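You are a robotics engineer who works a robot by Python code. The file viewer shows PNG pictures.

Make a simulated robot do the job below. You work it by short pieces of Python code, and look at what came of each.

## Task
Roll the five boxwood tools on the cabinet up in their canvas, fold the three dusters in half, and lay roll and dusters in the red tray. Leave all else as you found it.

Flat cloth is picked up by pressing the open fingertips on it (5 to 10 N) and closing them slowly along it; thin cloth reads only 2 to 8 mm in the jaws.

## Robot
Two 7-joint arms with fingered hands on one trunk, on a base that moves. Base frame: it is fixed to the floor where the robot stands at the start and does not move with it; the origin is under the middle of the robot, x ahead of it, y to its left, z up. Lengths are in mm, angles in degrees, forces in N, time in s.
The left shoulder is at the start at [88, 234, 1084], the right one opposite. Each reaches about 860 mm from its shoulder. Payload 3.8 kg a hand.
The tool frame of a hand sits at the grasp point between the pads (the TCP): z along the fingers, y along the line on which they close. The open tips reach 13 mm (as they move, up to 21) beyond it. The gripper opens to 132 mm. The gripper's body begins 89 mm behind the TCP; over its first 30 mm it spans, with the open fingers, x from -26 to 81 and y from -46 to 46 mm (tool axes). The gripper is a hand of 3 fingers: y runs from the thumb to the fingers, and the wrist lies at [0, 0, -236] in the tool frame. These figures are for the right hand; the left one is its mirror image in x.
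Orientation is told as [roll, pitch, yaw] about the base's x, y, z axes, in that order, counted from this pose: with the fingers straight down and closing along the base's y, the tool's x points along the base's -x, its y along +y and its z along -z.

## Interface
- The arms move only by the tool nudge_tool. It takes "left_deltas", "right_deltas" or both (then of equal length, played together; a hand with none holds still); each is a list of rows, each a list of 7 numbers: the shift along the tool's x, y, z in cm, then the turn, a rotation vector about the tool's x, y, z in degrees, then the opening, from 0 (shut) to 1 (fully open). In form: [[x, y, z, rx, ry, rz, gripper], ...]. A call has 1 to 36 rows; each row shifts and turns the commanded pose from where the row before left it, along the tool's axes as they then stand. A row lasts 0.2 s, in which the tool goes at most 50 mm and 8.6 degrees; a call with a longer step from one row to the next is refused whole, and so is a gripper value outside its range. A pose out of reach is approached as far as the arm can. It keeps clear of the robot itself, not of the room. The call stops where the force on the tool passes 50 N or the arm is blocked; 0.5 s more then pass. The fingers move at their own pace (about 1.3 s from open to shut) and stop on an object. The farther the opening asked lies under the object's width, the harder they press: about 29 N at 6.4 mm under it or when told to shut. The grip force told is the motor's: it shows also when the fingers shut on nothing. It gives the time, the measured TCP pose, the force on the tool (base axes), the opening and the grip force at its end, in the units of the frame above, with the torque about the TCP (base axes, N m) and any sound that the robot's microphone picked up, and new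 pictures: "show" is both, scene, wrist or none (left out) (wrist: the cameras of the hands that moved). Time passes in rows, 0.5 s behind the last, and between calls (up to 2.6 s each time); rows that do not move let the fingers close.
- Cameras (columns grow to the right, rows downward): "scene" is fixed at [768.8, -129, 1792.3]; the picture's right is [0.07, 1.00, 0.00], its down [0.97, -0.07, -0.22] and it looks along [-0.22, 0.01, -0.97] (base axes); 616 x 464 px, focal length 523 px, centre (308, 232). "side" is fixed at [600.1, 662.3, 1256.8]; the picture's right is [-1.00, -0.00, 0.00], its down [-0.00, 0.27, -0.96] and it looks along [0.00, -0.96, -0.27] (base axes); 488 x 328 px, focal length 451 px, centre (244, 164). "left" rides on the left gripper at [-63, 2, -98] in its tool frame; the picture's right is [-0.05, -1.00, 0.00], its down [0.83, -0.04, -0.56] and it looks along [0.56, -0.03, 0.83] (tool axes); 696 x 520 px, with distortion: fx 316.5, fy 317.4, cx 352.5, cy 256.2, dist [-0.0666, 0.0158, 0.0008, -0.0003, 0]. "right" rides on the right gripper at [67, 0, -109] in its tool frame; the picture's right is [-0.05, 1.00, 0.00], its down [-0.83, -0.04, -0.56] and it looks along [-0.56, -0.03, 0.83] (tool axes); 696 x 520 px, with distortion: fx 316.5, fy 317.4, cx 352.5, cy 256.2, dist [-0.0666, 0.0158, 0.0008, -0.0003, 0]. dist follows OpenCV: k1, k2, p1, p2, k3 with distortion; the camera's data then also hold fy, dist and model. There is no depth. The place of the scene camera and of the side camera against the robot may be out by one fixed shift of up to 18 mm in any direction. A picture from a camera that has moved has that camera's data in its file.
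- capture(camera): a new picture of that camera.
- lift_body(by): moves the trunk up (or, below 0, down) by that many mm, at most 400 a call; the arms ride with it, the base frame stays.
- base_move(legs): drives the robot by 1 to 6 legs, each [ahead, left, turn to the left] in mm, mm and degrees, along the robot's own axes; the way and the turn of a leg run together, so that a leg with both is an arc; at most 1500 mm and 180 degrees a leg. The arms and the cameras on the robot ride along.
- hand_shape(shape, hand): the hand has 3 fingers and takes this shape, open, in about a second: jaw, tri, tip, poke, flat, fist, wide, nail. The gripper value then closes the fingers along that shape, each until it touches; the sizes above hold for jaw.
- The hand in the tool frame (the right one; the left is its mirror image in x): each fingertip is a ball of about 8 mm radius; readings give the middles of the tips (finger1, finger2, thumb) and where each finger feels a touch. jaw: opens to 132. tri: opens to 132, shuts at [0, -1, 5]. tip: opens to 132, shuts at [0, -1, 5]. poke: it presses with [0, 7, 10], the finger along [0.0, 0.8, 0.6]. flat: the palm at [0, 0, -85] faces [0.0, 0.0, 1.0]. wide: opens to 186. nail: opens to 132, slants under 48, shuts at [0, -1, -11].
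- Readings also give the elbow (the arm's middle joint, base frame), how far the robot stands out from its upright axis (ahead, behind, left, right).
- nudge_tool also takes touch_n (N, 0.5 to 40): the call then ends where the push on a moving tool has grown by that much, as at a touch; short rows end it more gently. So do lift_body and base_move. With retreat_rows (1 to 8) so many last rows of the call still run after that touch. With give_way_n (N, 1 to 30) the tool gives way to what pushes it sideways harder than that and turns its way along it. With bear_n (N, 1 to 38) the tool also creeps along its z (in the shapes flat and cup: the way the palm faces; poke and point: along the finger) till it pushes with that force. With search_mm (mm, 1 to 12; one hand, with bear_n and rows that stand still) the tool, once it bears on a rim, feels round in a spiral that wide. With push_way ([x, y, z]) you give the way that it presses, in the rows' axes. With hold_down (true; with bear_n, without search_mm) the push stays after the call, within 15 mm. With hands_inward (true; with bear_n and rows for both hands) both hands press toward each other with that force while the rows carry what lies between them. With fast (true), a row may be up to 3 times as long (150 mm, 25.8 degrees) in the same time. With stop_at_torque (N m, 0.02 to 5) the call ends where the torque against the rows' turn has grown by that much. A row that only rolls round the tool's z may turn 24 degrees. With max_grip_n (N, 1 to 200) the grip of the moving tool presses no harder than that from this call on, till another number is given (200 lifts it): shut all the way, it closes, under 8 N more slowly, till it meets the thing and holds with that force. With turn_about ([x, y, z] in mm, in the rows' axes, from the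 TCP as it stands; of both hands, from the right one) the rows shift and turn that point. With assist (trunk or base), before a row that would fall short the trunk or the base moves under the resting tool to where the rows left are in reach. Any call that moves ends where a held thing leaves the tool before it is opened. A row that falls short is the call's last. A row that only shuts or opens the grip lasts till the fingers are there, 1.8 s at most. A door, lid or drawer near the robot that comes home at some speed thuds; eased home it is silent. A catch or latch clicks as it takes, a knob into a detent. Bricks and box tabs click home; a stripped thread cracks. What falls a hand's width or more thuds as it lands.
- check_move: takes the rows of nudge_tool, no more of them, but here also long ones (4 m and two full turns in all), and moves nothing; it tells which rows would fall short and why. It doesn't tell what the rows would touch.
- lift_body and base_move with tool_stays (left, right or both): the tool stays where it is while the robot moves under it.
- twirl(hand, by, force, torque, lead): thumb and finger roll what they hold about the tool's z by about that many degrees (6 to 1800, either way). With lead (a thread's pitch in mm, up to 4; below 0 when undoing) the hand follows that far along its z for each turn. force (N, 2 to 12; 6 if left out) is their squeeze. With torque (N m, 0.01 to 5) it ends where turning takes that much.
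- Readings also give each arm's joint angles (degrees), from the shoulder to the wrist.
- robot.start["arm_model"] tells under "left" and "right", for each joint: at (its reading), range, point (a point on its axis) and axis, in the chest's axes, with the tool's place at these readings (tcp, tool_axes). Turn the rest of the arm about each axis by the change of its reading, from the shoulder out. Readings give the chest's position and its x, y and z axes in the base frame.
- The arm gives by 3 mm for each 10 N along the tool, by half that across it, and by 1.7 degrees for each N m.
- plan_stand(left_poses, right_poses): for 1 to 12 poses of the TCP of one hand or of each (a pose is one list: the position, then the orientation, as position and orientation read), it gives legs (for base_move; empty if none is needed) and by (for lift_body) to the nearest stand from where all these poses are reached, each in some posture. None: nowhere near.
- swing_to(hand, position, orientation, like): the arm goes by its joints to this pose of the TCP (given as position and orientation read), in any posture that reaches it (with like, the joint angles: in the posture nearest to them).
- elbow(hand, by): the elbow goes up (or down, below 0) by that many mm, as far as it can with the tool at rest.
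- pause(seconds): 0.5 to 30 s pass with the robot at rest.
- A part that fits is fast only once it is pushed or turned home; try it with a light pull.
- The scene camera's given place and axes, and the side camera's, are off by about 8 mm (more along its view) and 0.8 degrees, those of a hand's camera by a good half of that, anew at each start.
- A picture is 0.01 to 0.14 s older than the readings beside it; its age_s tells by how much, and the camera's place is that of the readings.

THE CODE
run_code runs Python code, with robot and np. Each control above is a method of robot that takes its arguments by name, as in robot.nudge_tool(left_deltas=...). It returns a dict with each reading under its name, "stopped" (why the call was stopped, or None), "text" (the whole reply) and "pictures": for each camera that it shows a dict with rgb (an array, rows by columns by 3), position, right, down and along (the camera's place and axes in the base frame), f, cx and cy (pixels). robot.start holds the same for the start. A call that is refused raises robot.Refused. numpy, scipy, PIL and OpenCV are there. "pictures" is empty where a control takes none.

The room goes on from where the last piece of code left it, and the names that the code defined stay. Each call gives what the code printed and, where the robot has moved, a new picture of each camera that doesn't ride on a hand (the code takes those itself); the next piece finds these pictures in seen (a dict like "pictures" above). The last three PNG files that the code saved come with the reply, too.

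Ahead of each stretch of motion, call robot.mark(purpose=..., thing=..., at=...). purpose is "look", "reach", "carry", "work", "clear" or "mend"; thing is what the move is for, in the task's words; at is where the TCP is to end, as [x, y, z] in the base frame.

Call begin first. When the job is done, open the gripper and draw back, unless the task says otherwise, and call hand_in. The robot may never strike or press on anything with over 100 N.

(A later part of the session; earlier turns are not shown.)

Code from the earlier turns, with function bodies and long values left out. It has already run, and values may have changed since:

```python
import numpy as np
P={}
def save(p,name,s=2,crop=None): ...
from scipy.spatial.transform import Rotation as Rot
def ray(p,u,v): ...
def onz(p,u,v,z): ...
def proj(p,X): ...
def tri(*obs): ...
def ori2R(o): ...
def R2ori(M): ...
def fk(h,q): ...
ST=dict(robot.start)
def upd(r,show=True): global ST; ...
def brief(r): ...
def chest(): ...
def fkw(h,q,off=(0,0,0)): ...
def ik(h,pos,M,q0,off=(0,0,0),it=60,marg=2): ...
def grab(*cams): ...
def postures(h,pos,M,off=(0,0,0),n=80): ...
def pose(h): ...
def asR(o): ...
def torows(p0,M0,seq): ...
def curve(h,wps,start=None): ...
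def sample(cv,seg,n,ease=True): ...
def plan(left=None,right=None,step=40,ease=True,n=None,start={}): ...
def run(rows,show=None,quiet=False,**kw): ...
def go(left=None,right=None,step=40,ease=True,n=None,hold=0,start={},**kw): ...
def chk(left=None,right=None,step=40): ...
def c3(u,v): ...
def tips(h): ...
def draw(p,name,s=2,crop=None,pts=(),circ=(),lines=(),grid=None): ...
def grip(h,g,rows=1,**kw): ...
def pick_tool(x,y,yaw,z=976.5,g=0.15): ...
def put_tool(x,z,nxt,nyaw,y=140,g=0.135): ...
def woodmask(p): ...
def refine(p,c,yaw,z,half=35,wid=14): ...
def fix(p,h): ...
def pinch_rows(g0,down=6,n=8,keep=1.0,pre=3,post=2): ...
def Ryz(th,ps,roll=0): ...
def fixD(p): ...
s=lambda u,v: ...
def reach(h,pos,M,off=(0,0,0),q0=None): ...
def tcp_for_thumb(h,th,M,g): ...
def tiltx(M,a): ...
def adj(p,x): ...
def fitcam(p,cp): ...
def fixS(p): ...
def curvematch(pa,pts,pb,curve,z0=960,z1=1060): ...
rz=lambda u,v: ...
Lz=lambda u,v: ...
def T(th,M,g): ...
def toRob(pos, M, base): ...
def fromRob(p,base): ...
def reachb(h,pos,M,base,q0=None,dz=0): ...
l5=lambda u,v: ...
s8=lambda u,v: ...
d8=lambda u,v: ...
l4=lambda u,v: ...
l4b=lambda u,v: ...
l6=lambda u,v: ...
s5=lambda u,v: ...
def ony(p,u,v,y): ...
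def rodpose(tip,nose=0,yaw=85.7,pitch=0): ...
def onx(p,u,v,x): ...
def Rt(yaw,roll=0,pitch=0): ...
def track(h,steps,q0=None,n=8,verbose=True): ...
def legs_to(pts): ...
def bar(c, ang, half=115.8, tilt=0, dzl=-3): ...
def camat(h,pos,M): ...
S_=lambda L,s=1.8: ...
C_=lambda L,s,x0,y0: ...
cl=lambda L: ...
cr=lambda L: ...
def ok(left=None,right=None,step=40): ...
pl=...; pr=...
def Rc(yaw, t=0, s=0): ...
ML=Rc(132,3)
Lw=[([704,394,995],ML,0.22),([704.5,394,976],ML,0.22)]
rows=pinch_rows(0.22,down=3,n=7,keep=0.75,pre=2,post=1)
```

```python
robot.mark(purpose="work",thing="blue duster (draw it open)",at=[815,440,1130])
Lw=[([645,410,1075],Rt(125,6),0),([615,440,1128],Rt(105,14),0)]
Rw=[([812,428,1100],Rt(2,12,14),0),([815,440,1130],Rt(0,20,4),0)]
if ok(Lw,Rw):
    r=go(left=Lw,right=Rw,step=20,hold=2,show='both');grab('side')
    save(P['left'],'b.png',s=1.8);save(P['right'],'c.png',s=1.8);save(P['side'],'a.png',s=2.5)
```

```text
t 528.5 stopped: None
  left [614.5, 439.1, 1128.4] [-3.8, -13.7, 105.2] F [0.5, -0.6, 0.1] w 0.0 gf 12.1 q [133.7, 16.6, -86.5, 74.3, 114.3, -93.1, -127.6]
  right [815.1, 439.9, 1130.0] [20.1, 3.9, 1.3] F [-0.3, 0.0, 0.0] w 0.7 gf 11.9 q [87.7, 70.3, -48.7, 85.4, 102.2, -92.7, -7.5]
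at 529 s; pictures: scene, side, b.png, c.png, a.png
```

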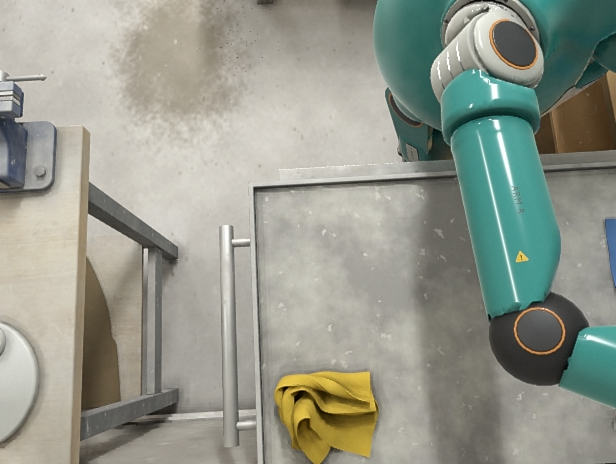

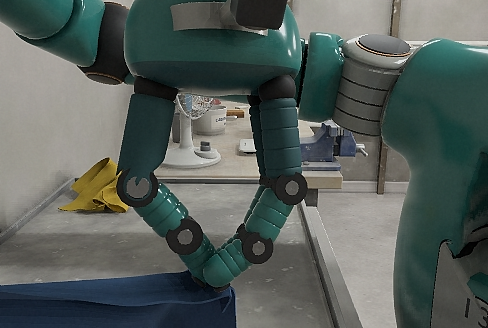

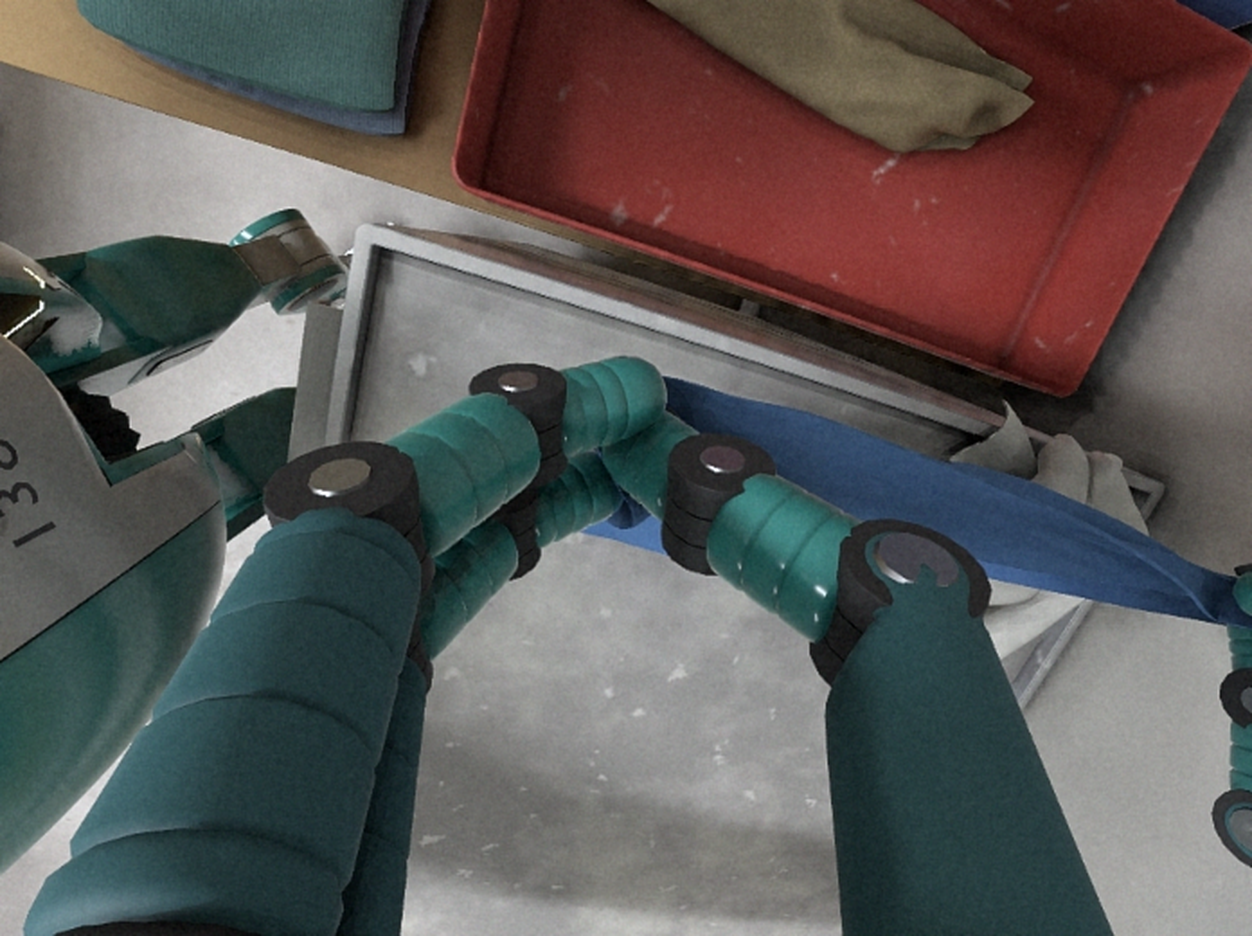

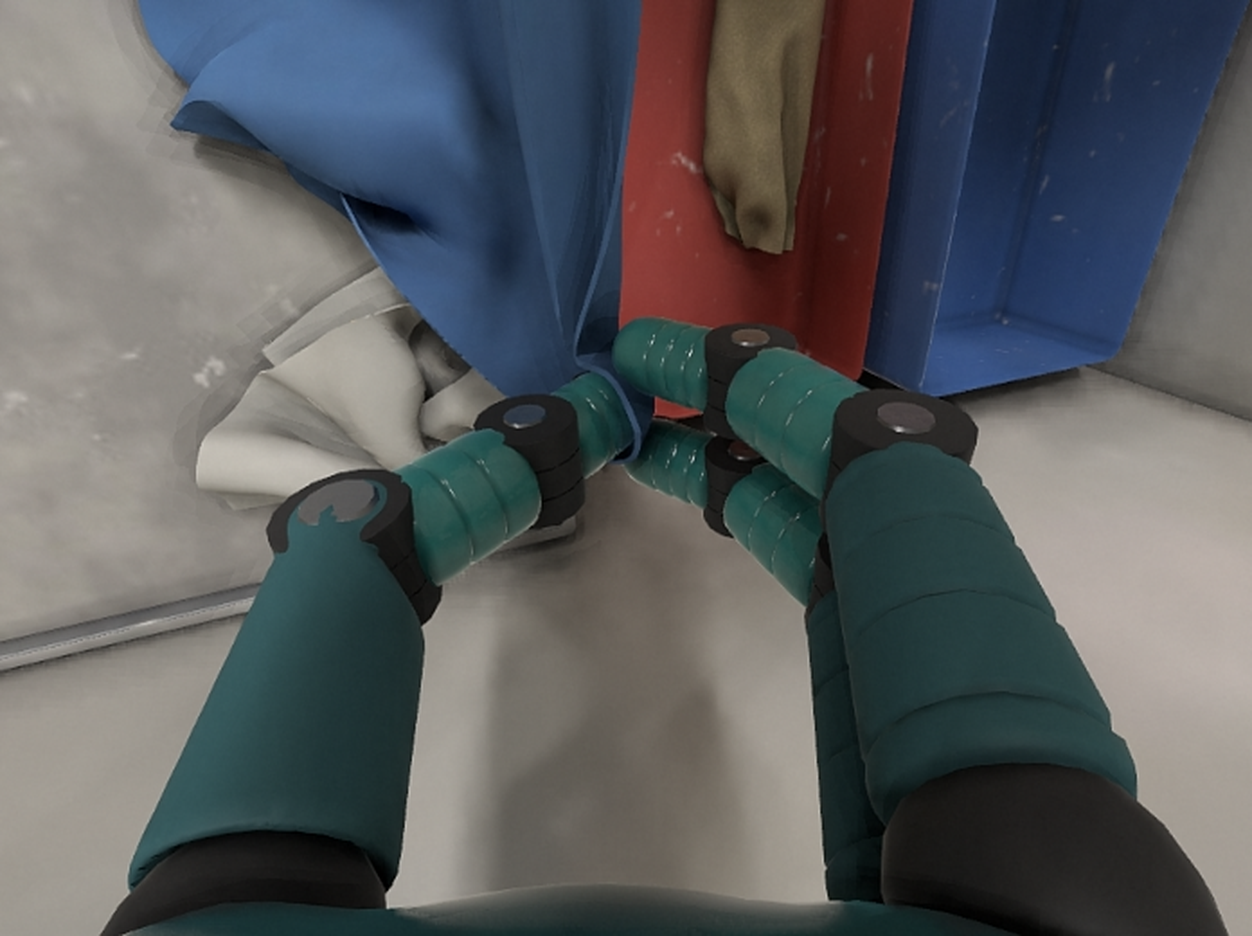

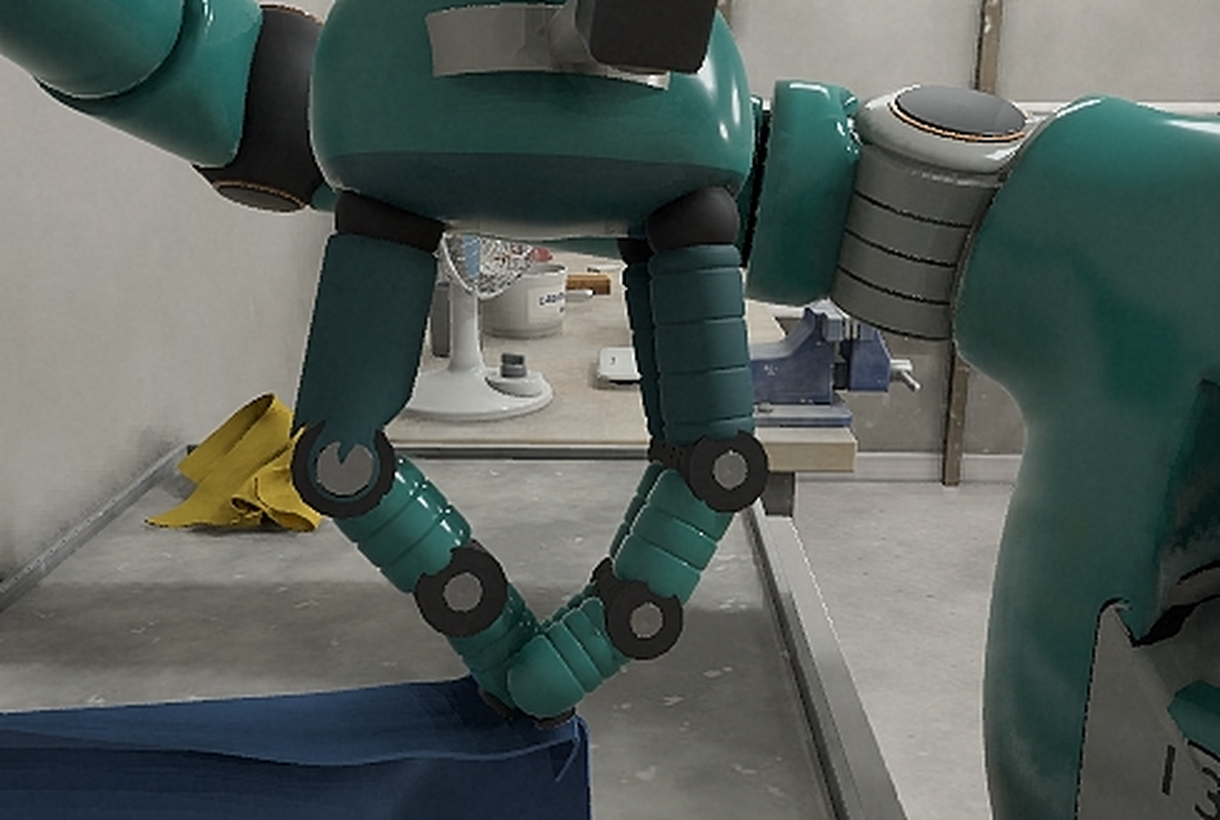

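```python
robot.mark(purpose="carry",thing="blue duster",at=[815,575,1165])
Lw=[([617,505,1165],Rt(105,14),0),([617,575,1163],Rt(105,14),0)]
Rw=[([815,505,1167],Rt(0,24,2),0),([815,575,1165],Rt(0,25,0),0)]
if ok(Lw,Rw):
    r=go(left=Lw,right=Rw,step=22,hold=4,show='both')
    draw(fix(P['left'],'left'),'b.png',s=1.8);draw(fix(P['right'],'right'),'c.png',s=1.8)
```

```text
t 531.3 stopped: None
  left [616.7, 575.8, 1161.8] [-3.8, -13.6, 105.7] F [0.6, -0.4, 0.0] w 0.0 gf 12.1 q [129.2, 27.2, -88.3, 67.4, 109.9, -96.8, -144.9]
  right [814.6, 575.4, 1164.6] [25.2, -0.5, 0.0] F [-0.3, 0.0, 0.1] w 0.7 gf 11.7 q [99.5, 49.9, -52.6, 62.9, 91.5, -89.6, -9.0]
at 531 s; pictures: scene, side, b.png, c.png
```

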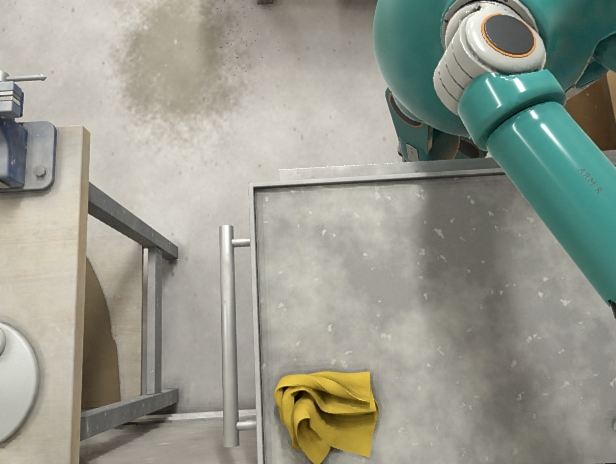

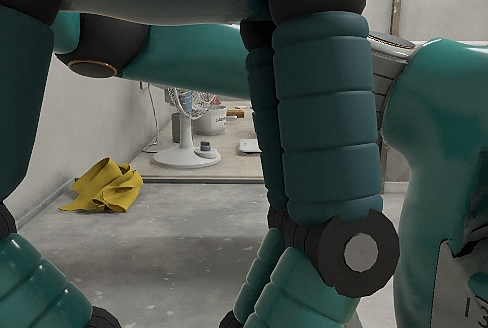

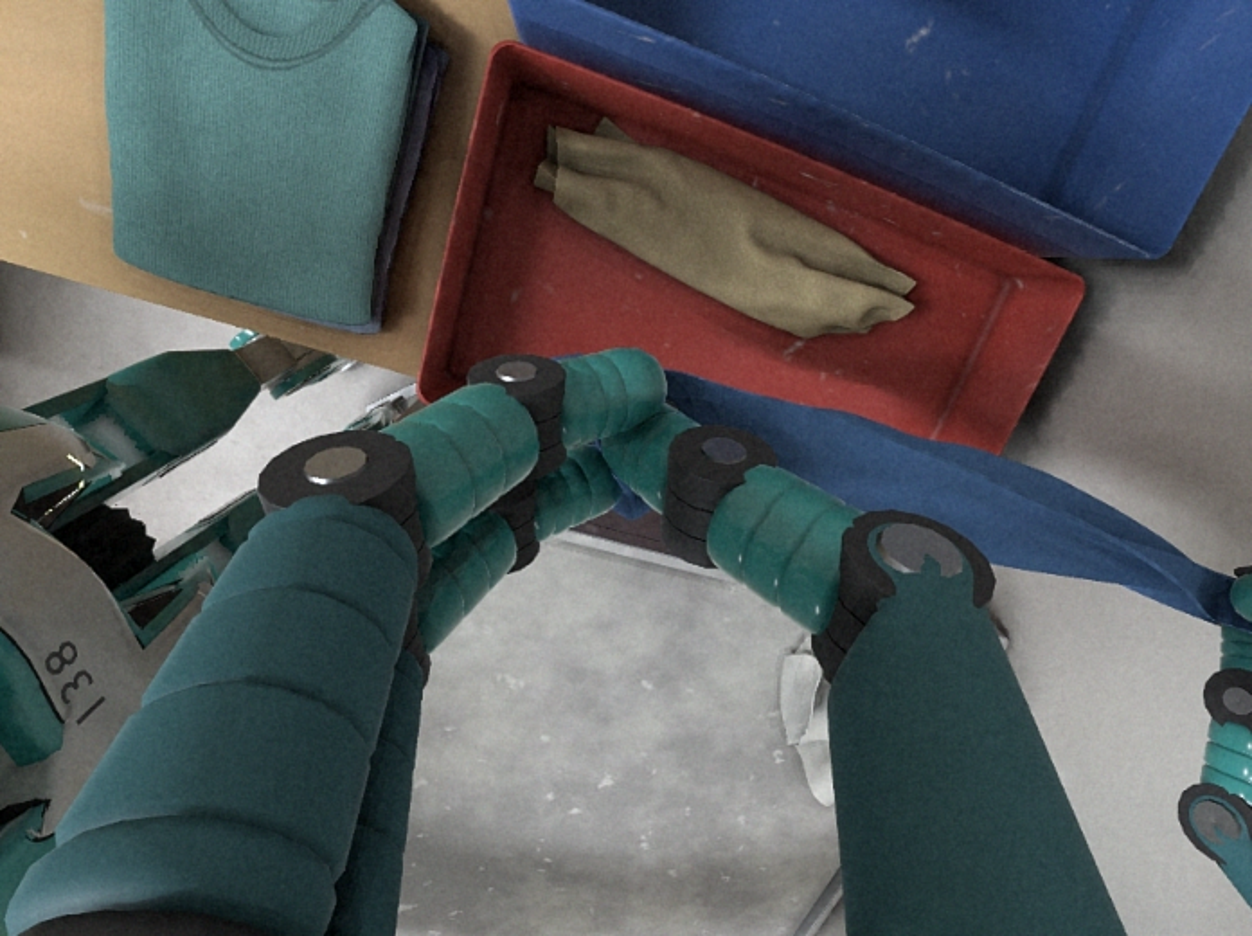

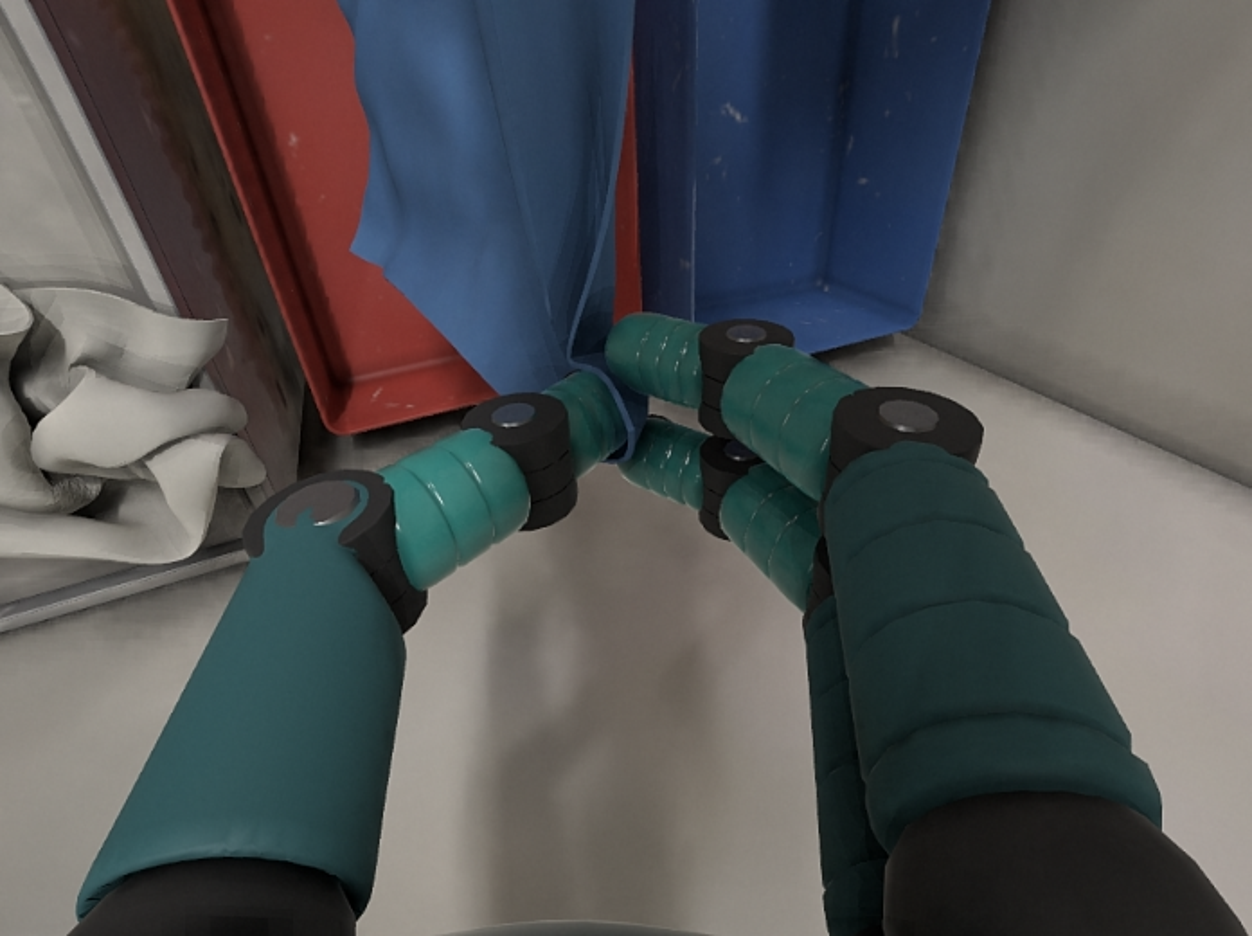

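```python
pr=fix(P['right'],'right');PRa=pr
for uv in [(351,249),(368,150),(338,2)]:
    print(uv,[onz(pr,*S_([uv])[0],z).round().tolist() for z in (960,940,920,900)])
print(tips('right').round())
```

```text
(351, 249) [[815.0, 532.0, 960.0], [819.0, 531.0, 940.0], [823.0, 531.0, 920.0], [827.0, 530.0, 900.0]]
(368, 150) [[776.0, 550.0, 960.0], [778.0, 551.0, 940.0], [779.0, 551.0, 920.0], [780.0, 552.0, 900.0]]
(338, 2) [[724.0, 553.0, 960.0], [722.0, 554.0, 940.0], [720.0, 555.0, 920.0], [717.0, 556.0, 900.0]]
[[ 802.  583. 1164.]
 [ 826.  582. 1164.]
 [ 815.  572. 1161.]]
at 531 s; pictures: none, as the robot has not moved
```

```python
def HL(y,z,tilt,yaw=100,x=617): return ([x,y,z-2],Rt(yaw,tilt),0)
def HR(y,z,tilt,x=815): return ([x,y,z],Rt(0,tilt),0)
robot.mark(purpose="work",thing="blue duster (fold it in half into the red tray)",at=[815,672,1092])
Lw=[HL(640,1150,20),HL(672,1120,24),HL(672,1094,24)]
Rw=[HR(640,1150,28),HR(672,1120,31),HR(672,1094,31)]
if ok(Lw,Rw):
    r=go(left=Lw,right=Rw,step=16,hold=2,show='wrist')
    draw(fix(P['left'],'left'),'b.png',s=1.8);draw(fix(P['right'],'right'),'c.png',s=3,crop=(60,0,460,300))
    print(ST['left_elbow'])
```

```text
t 534.2 stopped: None
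  left [617.6, 671.7, 1092.9] [-4.5, -23.5, 100.9] F [0.1, -0.6, -0.1] w 0.0 gf 11.7 q [122.7, 30.4, -95.7, 71.1, 97.4, -89.5, -152.4]
  right [814.8, 671.4, 1093.5] [30.9, 0.3, -0.1] F [-0.1, 0.1, 0.2] w 0.7 gf 12.0 q [97.6, 35.6, -54.8, 45.3, 87.9, -75.8, -15.8]
[324.0, 633.1, 1332.1]
at 534 s; pictures: scene, side, b.png, c.png
```

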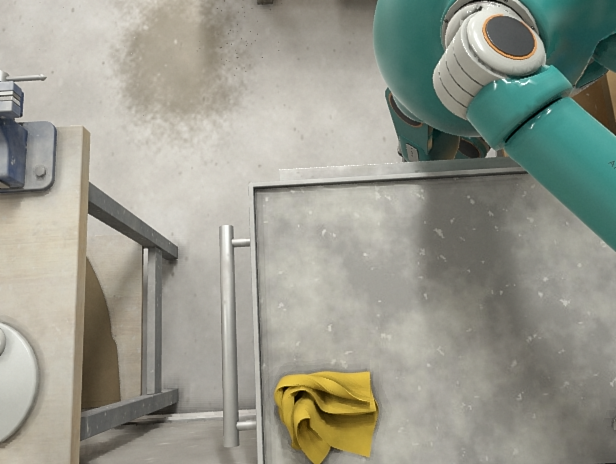

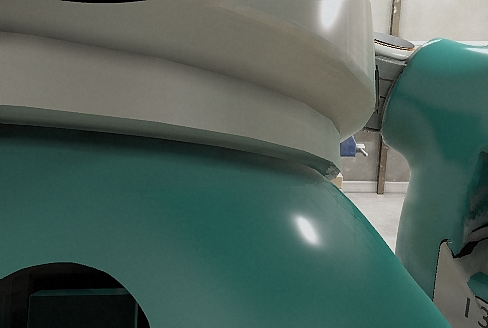

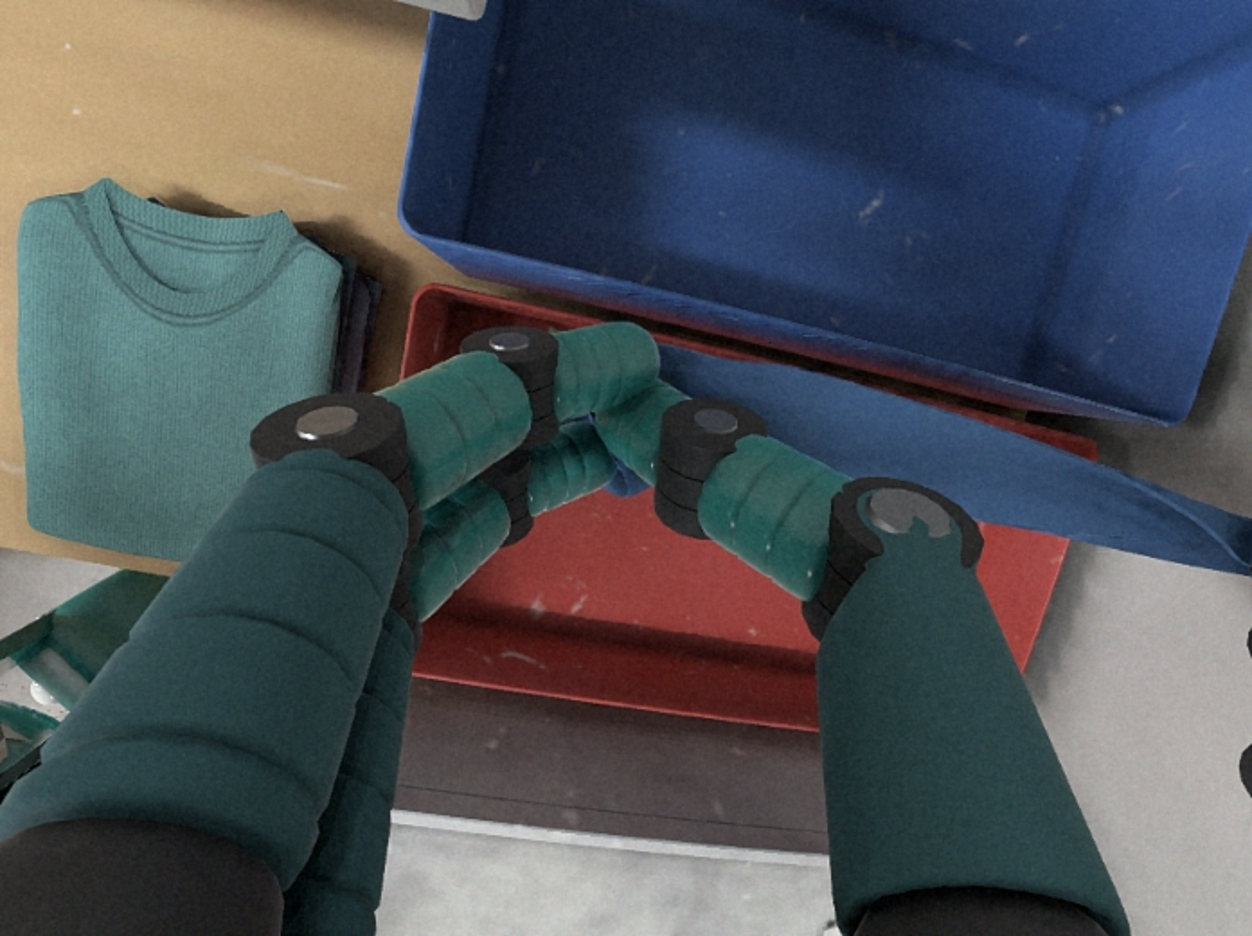

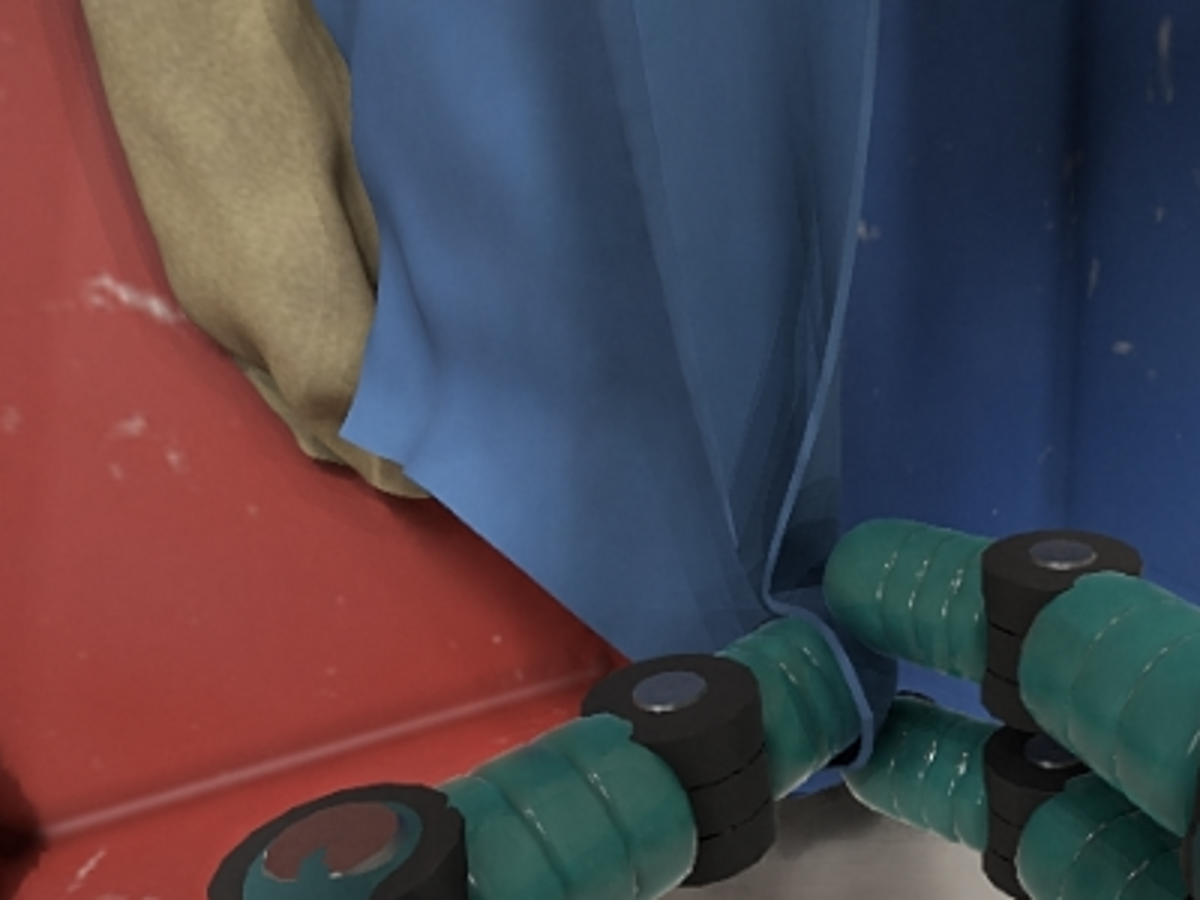

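```python
pr=fix(P['right'],'right')
q=dict(PRa);q['position']=np.array(PRa['position'])+(np.array(ST['right_position'])-[814.6,575.4,1164.6])
c2=C_([(338,433)],3,60,0)[0]
print(tri((pr,*c2),(q,*S_([(351,249)])[0])))
print([onz(pr,*c2,z).round().tolist() for z in (900,880,860)])
for uv in [(380,260),(350,70),(315,2)]:print([onz(pr,*C_([uv],3,60,0)[0],z).round().tolist() for z in (890,870)])
im=np.clip((P['right']['rgb'].astype(float)-20)*1.6,0,255).astype(np.uint8);save(im,'c.png',s=6,crop=(80,0,260,190))
```

```text
(array([796.8, 629.9, 985.4]), [0.3, 0.3])
[[812.0, 631.0, 900.0], [816.0, 632.0, 880.0], [820.0, 632.0, 860.0]]
[[775.0, 654.0, 890.0], [776.0, 656.0, 870.0]]
[[735.0, 659.0, 890.0], [733.0, 661.0, 870.0]]
[[722.0, 655.0, 890.0], [719.0, 657.0, 870.0]]
at 534 s; pictures: c.png
```

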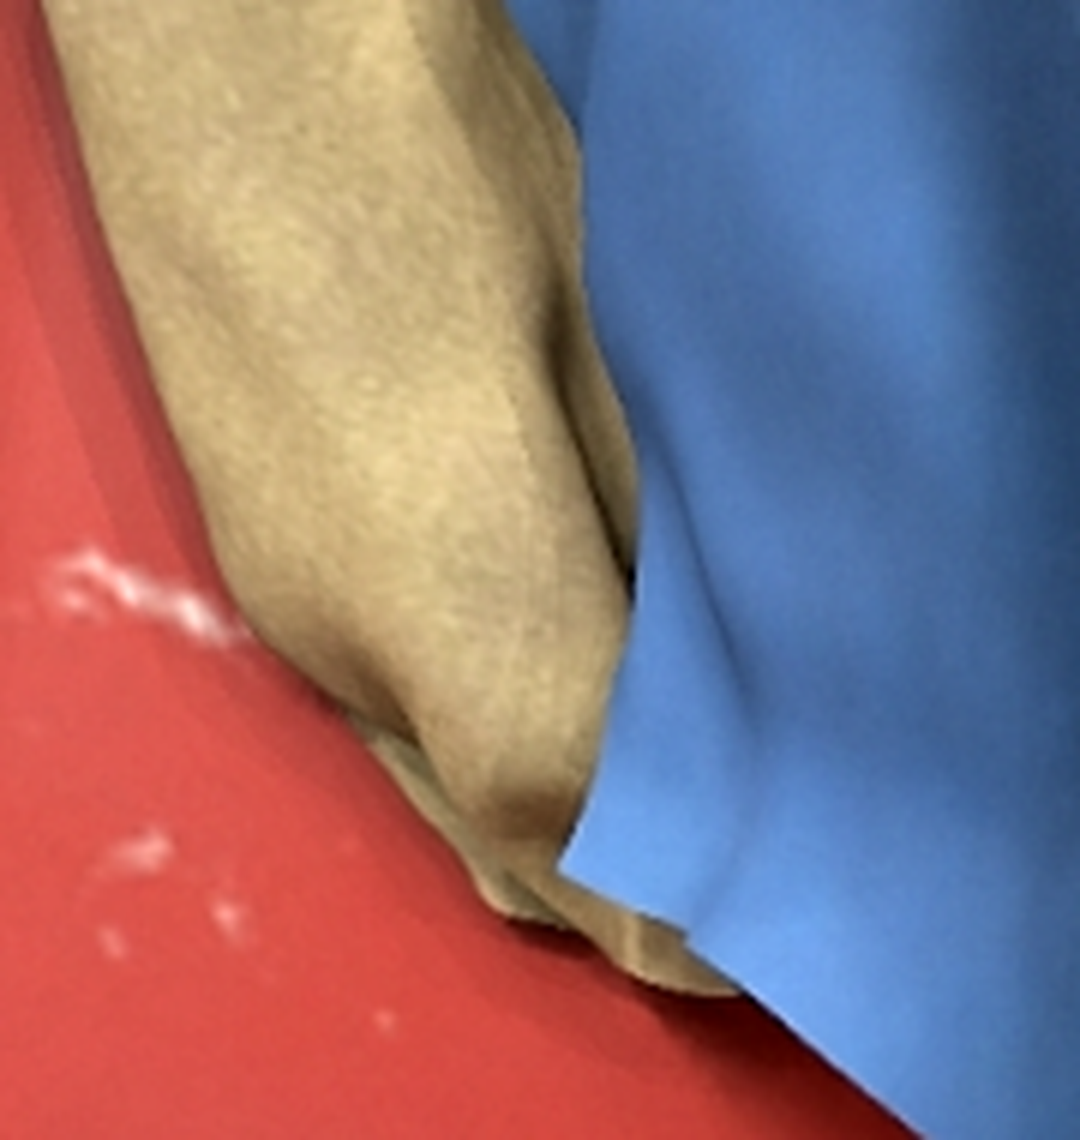

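```python
Lw=[HL(666,1078,24),HL(650,1068,23)]
Rw=[HR(666,1078,31),HR(650,1068,31)]
if ok(Lw,Rw):
    r=go(left=Lw,right=Rw,step=10,hold=1,show='wrist')
    pr=fix(P['right'],'right')
    draw(fix(P['left'],'left'),'b.png',s=1.8);draw(pr,'c.png',s=3,crop=(60,0,460,300))
```

```text
t 538.5 stopped: None
  left [616.4, 650.2, 1065.7] [-4.0, -22.8, 100.7] F [0.3, -0.3, -0.1] w 0.0 gf 12.2 q [121.2, 28.8, -96.6, 74.0, 97.6, -87.5, -148.3]
  right [815.1, 649.9, 1068.7] [30.9, 0.3, -0.1] F [-0.4, 0.0, 0.2] w 0.7 gf 11.9 q [92.1, 40.2, -54.5, 55.3, 87.1, -74.0, -12.2]
at 539 s; pictures: scene, side, b.png, c.png
```

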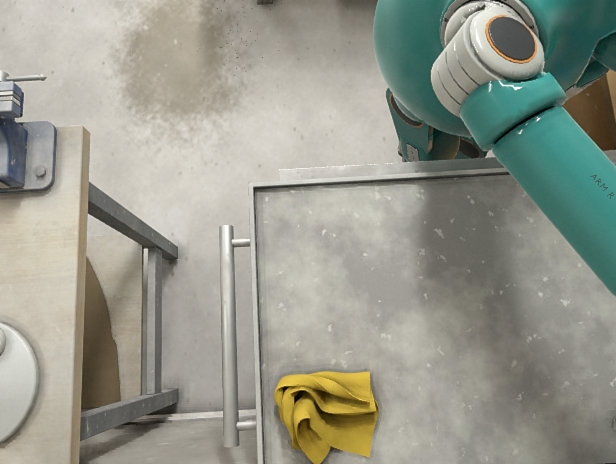

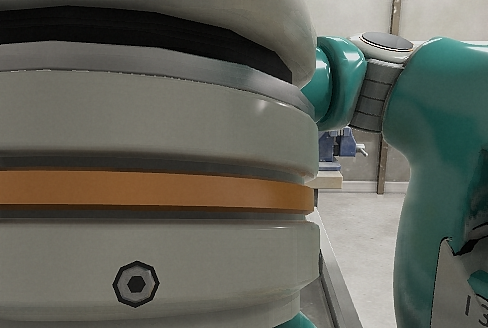

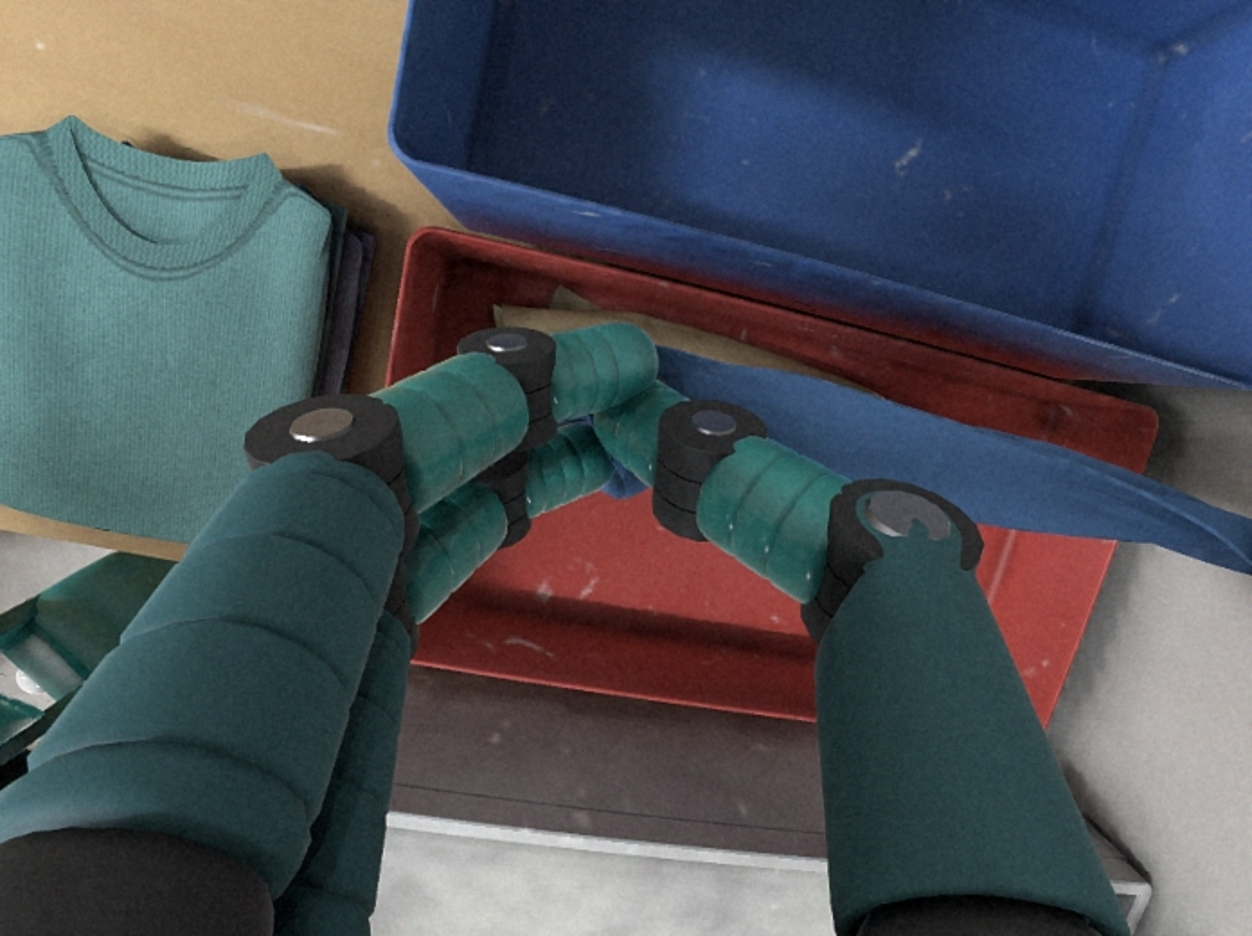

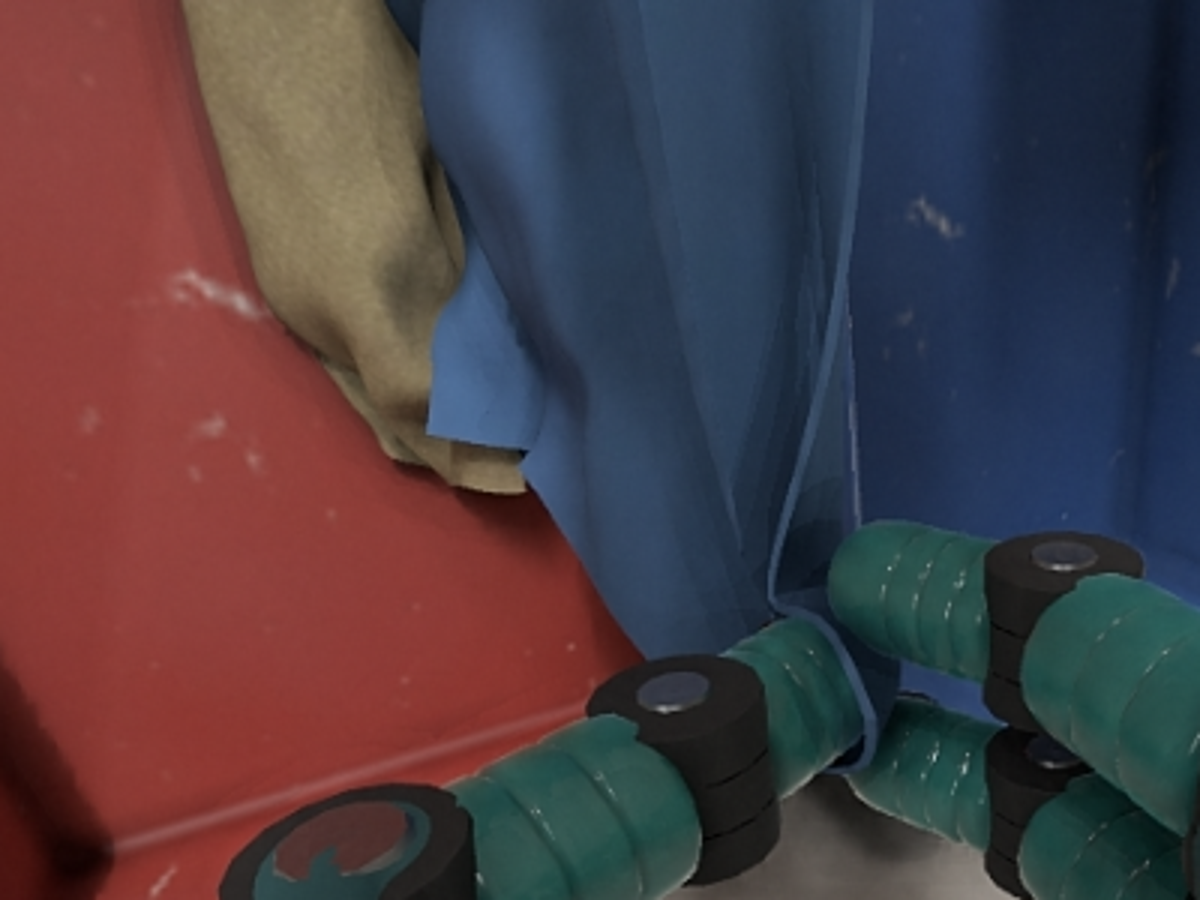

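```python
Lw=[HL(610,1075,20),HL(565,1072,16)]
Rw=[HR(610,1075,26),HR(565,1072,20)]
if ok(Lw,Rw):
    r=go(left=Lw,right=Rw,step=14,hold=1,show='wrist')
    pr=fix(P['right'],'right')
    draw(fix(P['left'],'left'),'b.png',s=1.8,grid=(850,range(550,901,50),range(500,701,25)));draw(pr,'c.png',s=2.5,crop=(120,0,620,340),grid=(850,range(550,901,50),range(500,701,25)))
```

```text
t 541.1 stopped: None
  left [617.3, 564.5, 1070.0] [-2.6, -15.6, 100.3] F [0.5, -0.4, 0.1] w 0.0 gf 11.6 q [123.3, 25.6, -91.8, 77.0, 104.6, -88.5, -141.4]
  right [815.3, 565.1, 1071.7] [19.8, -0.2, 0.3] F [-0.2, 0.1, 0.0] w 0.7 gf 12.3 q [92.5, 50.4, -57.3, 68.2, 90.3, -85.3, -7.7]
at 541 s; pictures: scene, side, b.png, c.png
```

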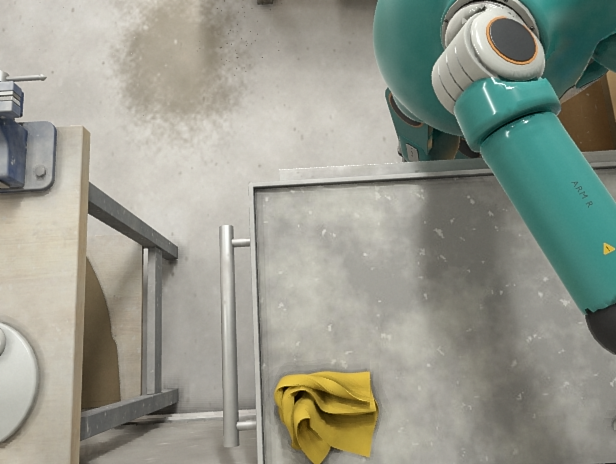

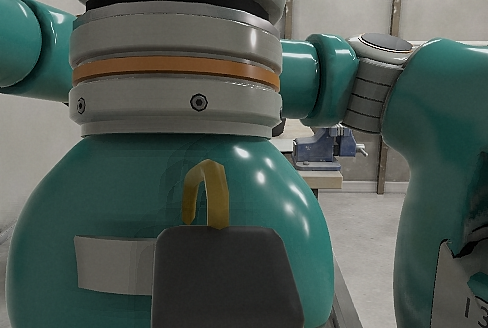

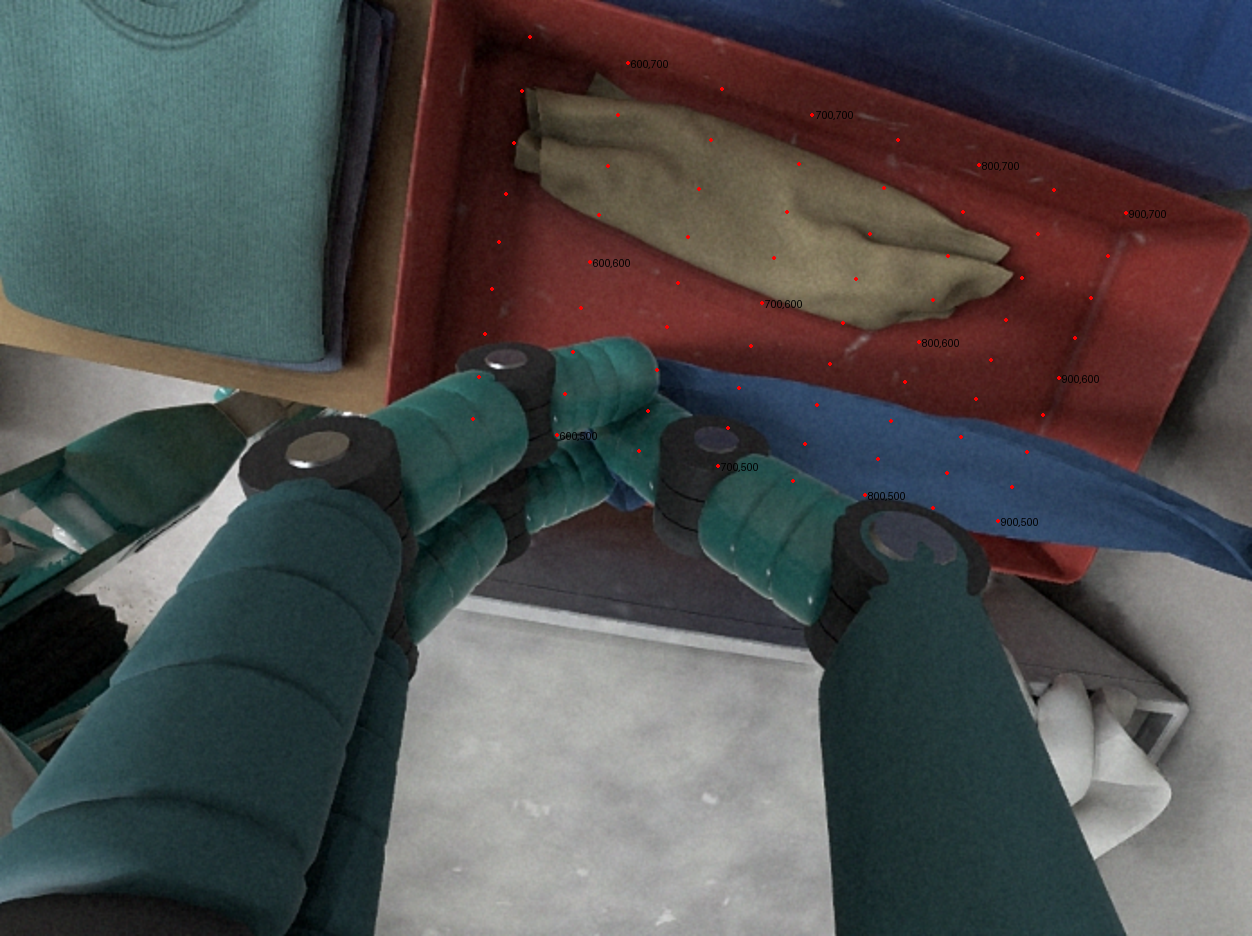

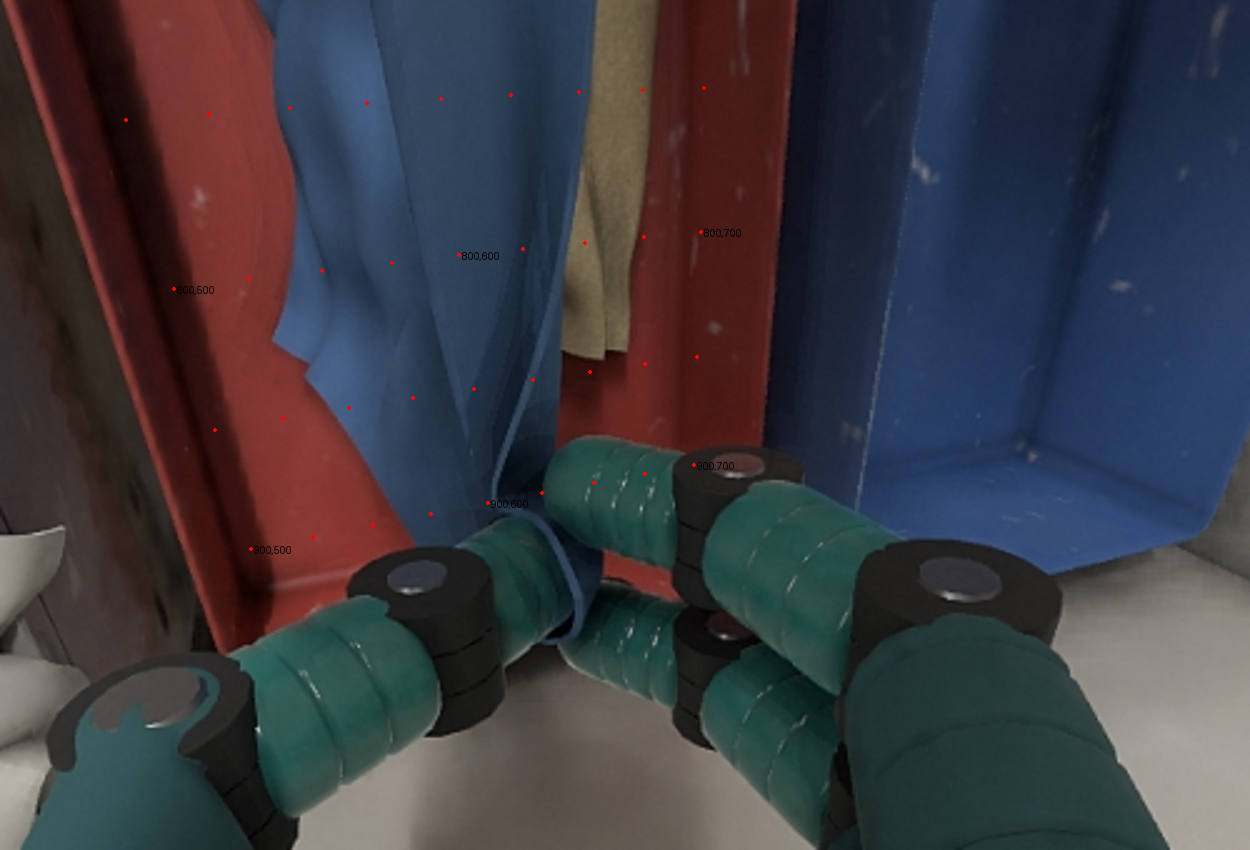

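```python
robot.mark(purpose="mend",thing="blue duster (lower edge swung free)",at=[815,674,1096])
Lw=[HL(610,1104,20),HL(655,1108,23),HL(676,1098,24)]
Rw=[HR(610,1104,26),HR(655,1108,30),HR(676,1098,31)]
if ok(Lw,Rw):
    r=go(left=Lw,right=Rw,step=22,hold=2,quiet=True)
    robot.mark(purpose="work",thing="blue duster (fold it in half into the red tray)",at=[815,540,1015])
    Lw=[HL(666,1080,24),HL(637,1066,22),HL(602,1051,19),HL(568,1034,16),HL(540,1015,13)]
    Rw=[HR(666,1080,31),HR(637,1066,29),HR(602,1051,24),HR(568,1034,18),HR(540,1015,13)]
    if ok(Lw,Rw):
        r=go(left=Lw,right=Rw,step=14,hold=1,show='wrist')
        pr=fix(P['right'],'right')
        draw(fix(P['left'],'left'),'b.png',s=1.8,grid=(850,range(550,901,50),range(500,701,25)));draw(pr,'c.png',s=2.5,crop=(120,0,620,340),grid=(850,range(550,901,50),range(500,701,25)))
```

```text
t 546.7 stopped: None
  left [617.4, 539.0, 1013.3] [-2.2, -13.0, 100.5] F [0.4, -0.4, 0.1] w 0.0 gf 12.1 q [118.2, 22.9, -92.2, 79.8, 102.0, -84.0, -136.3]
  right [814.2, 539.5, 1015.7] [12.9, 0.3, -0.3] F [-0.3, 0.1, 0.0] w 0.7 gf 11.3 q [88.6, 50.2, -60.3, 69.9, 89.0, -86.6, -6.7]
at 547 s; pictures: scene, side, b.png, c.png
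```

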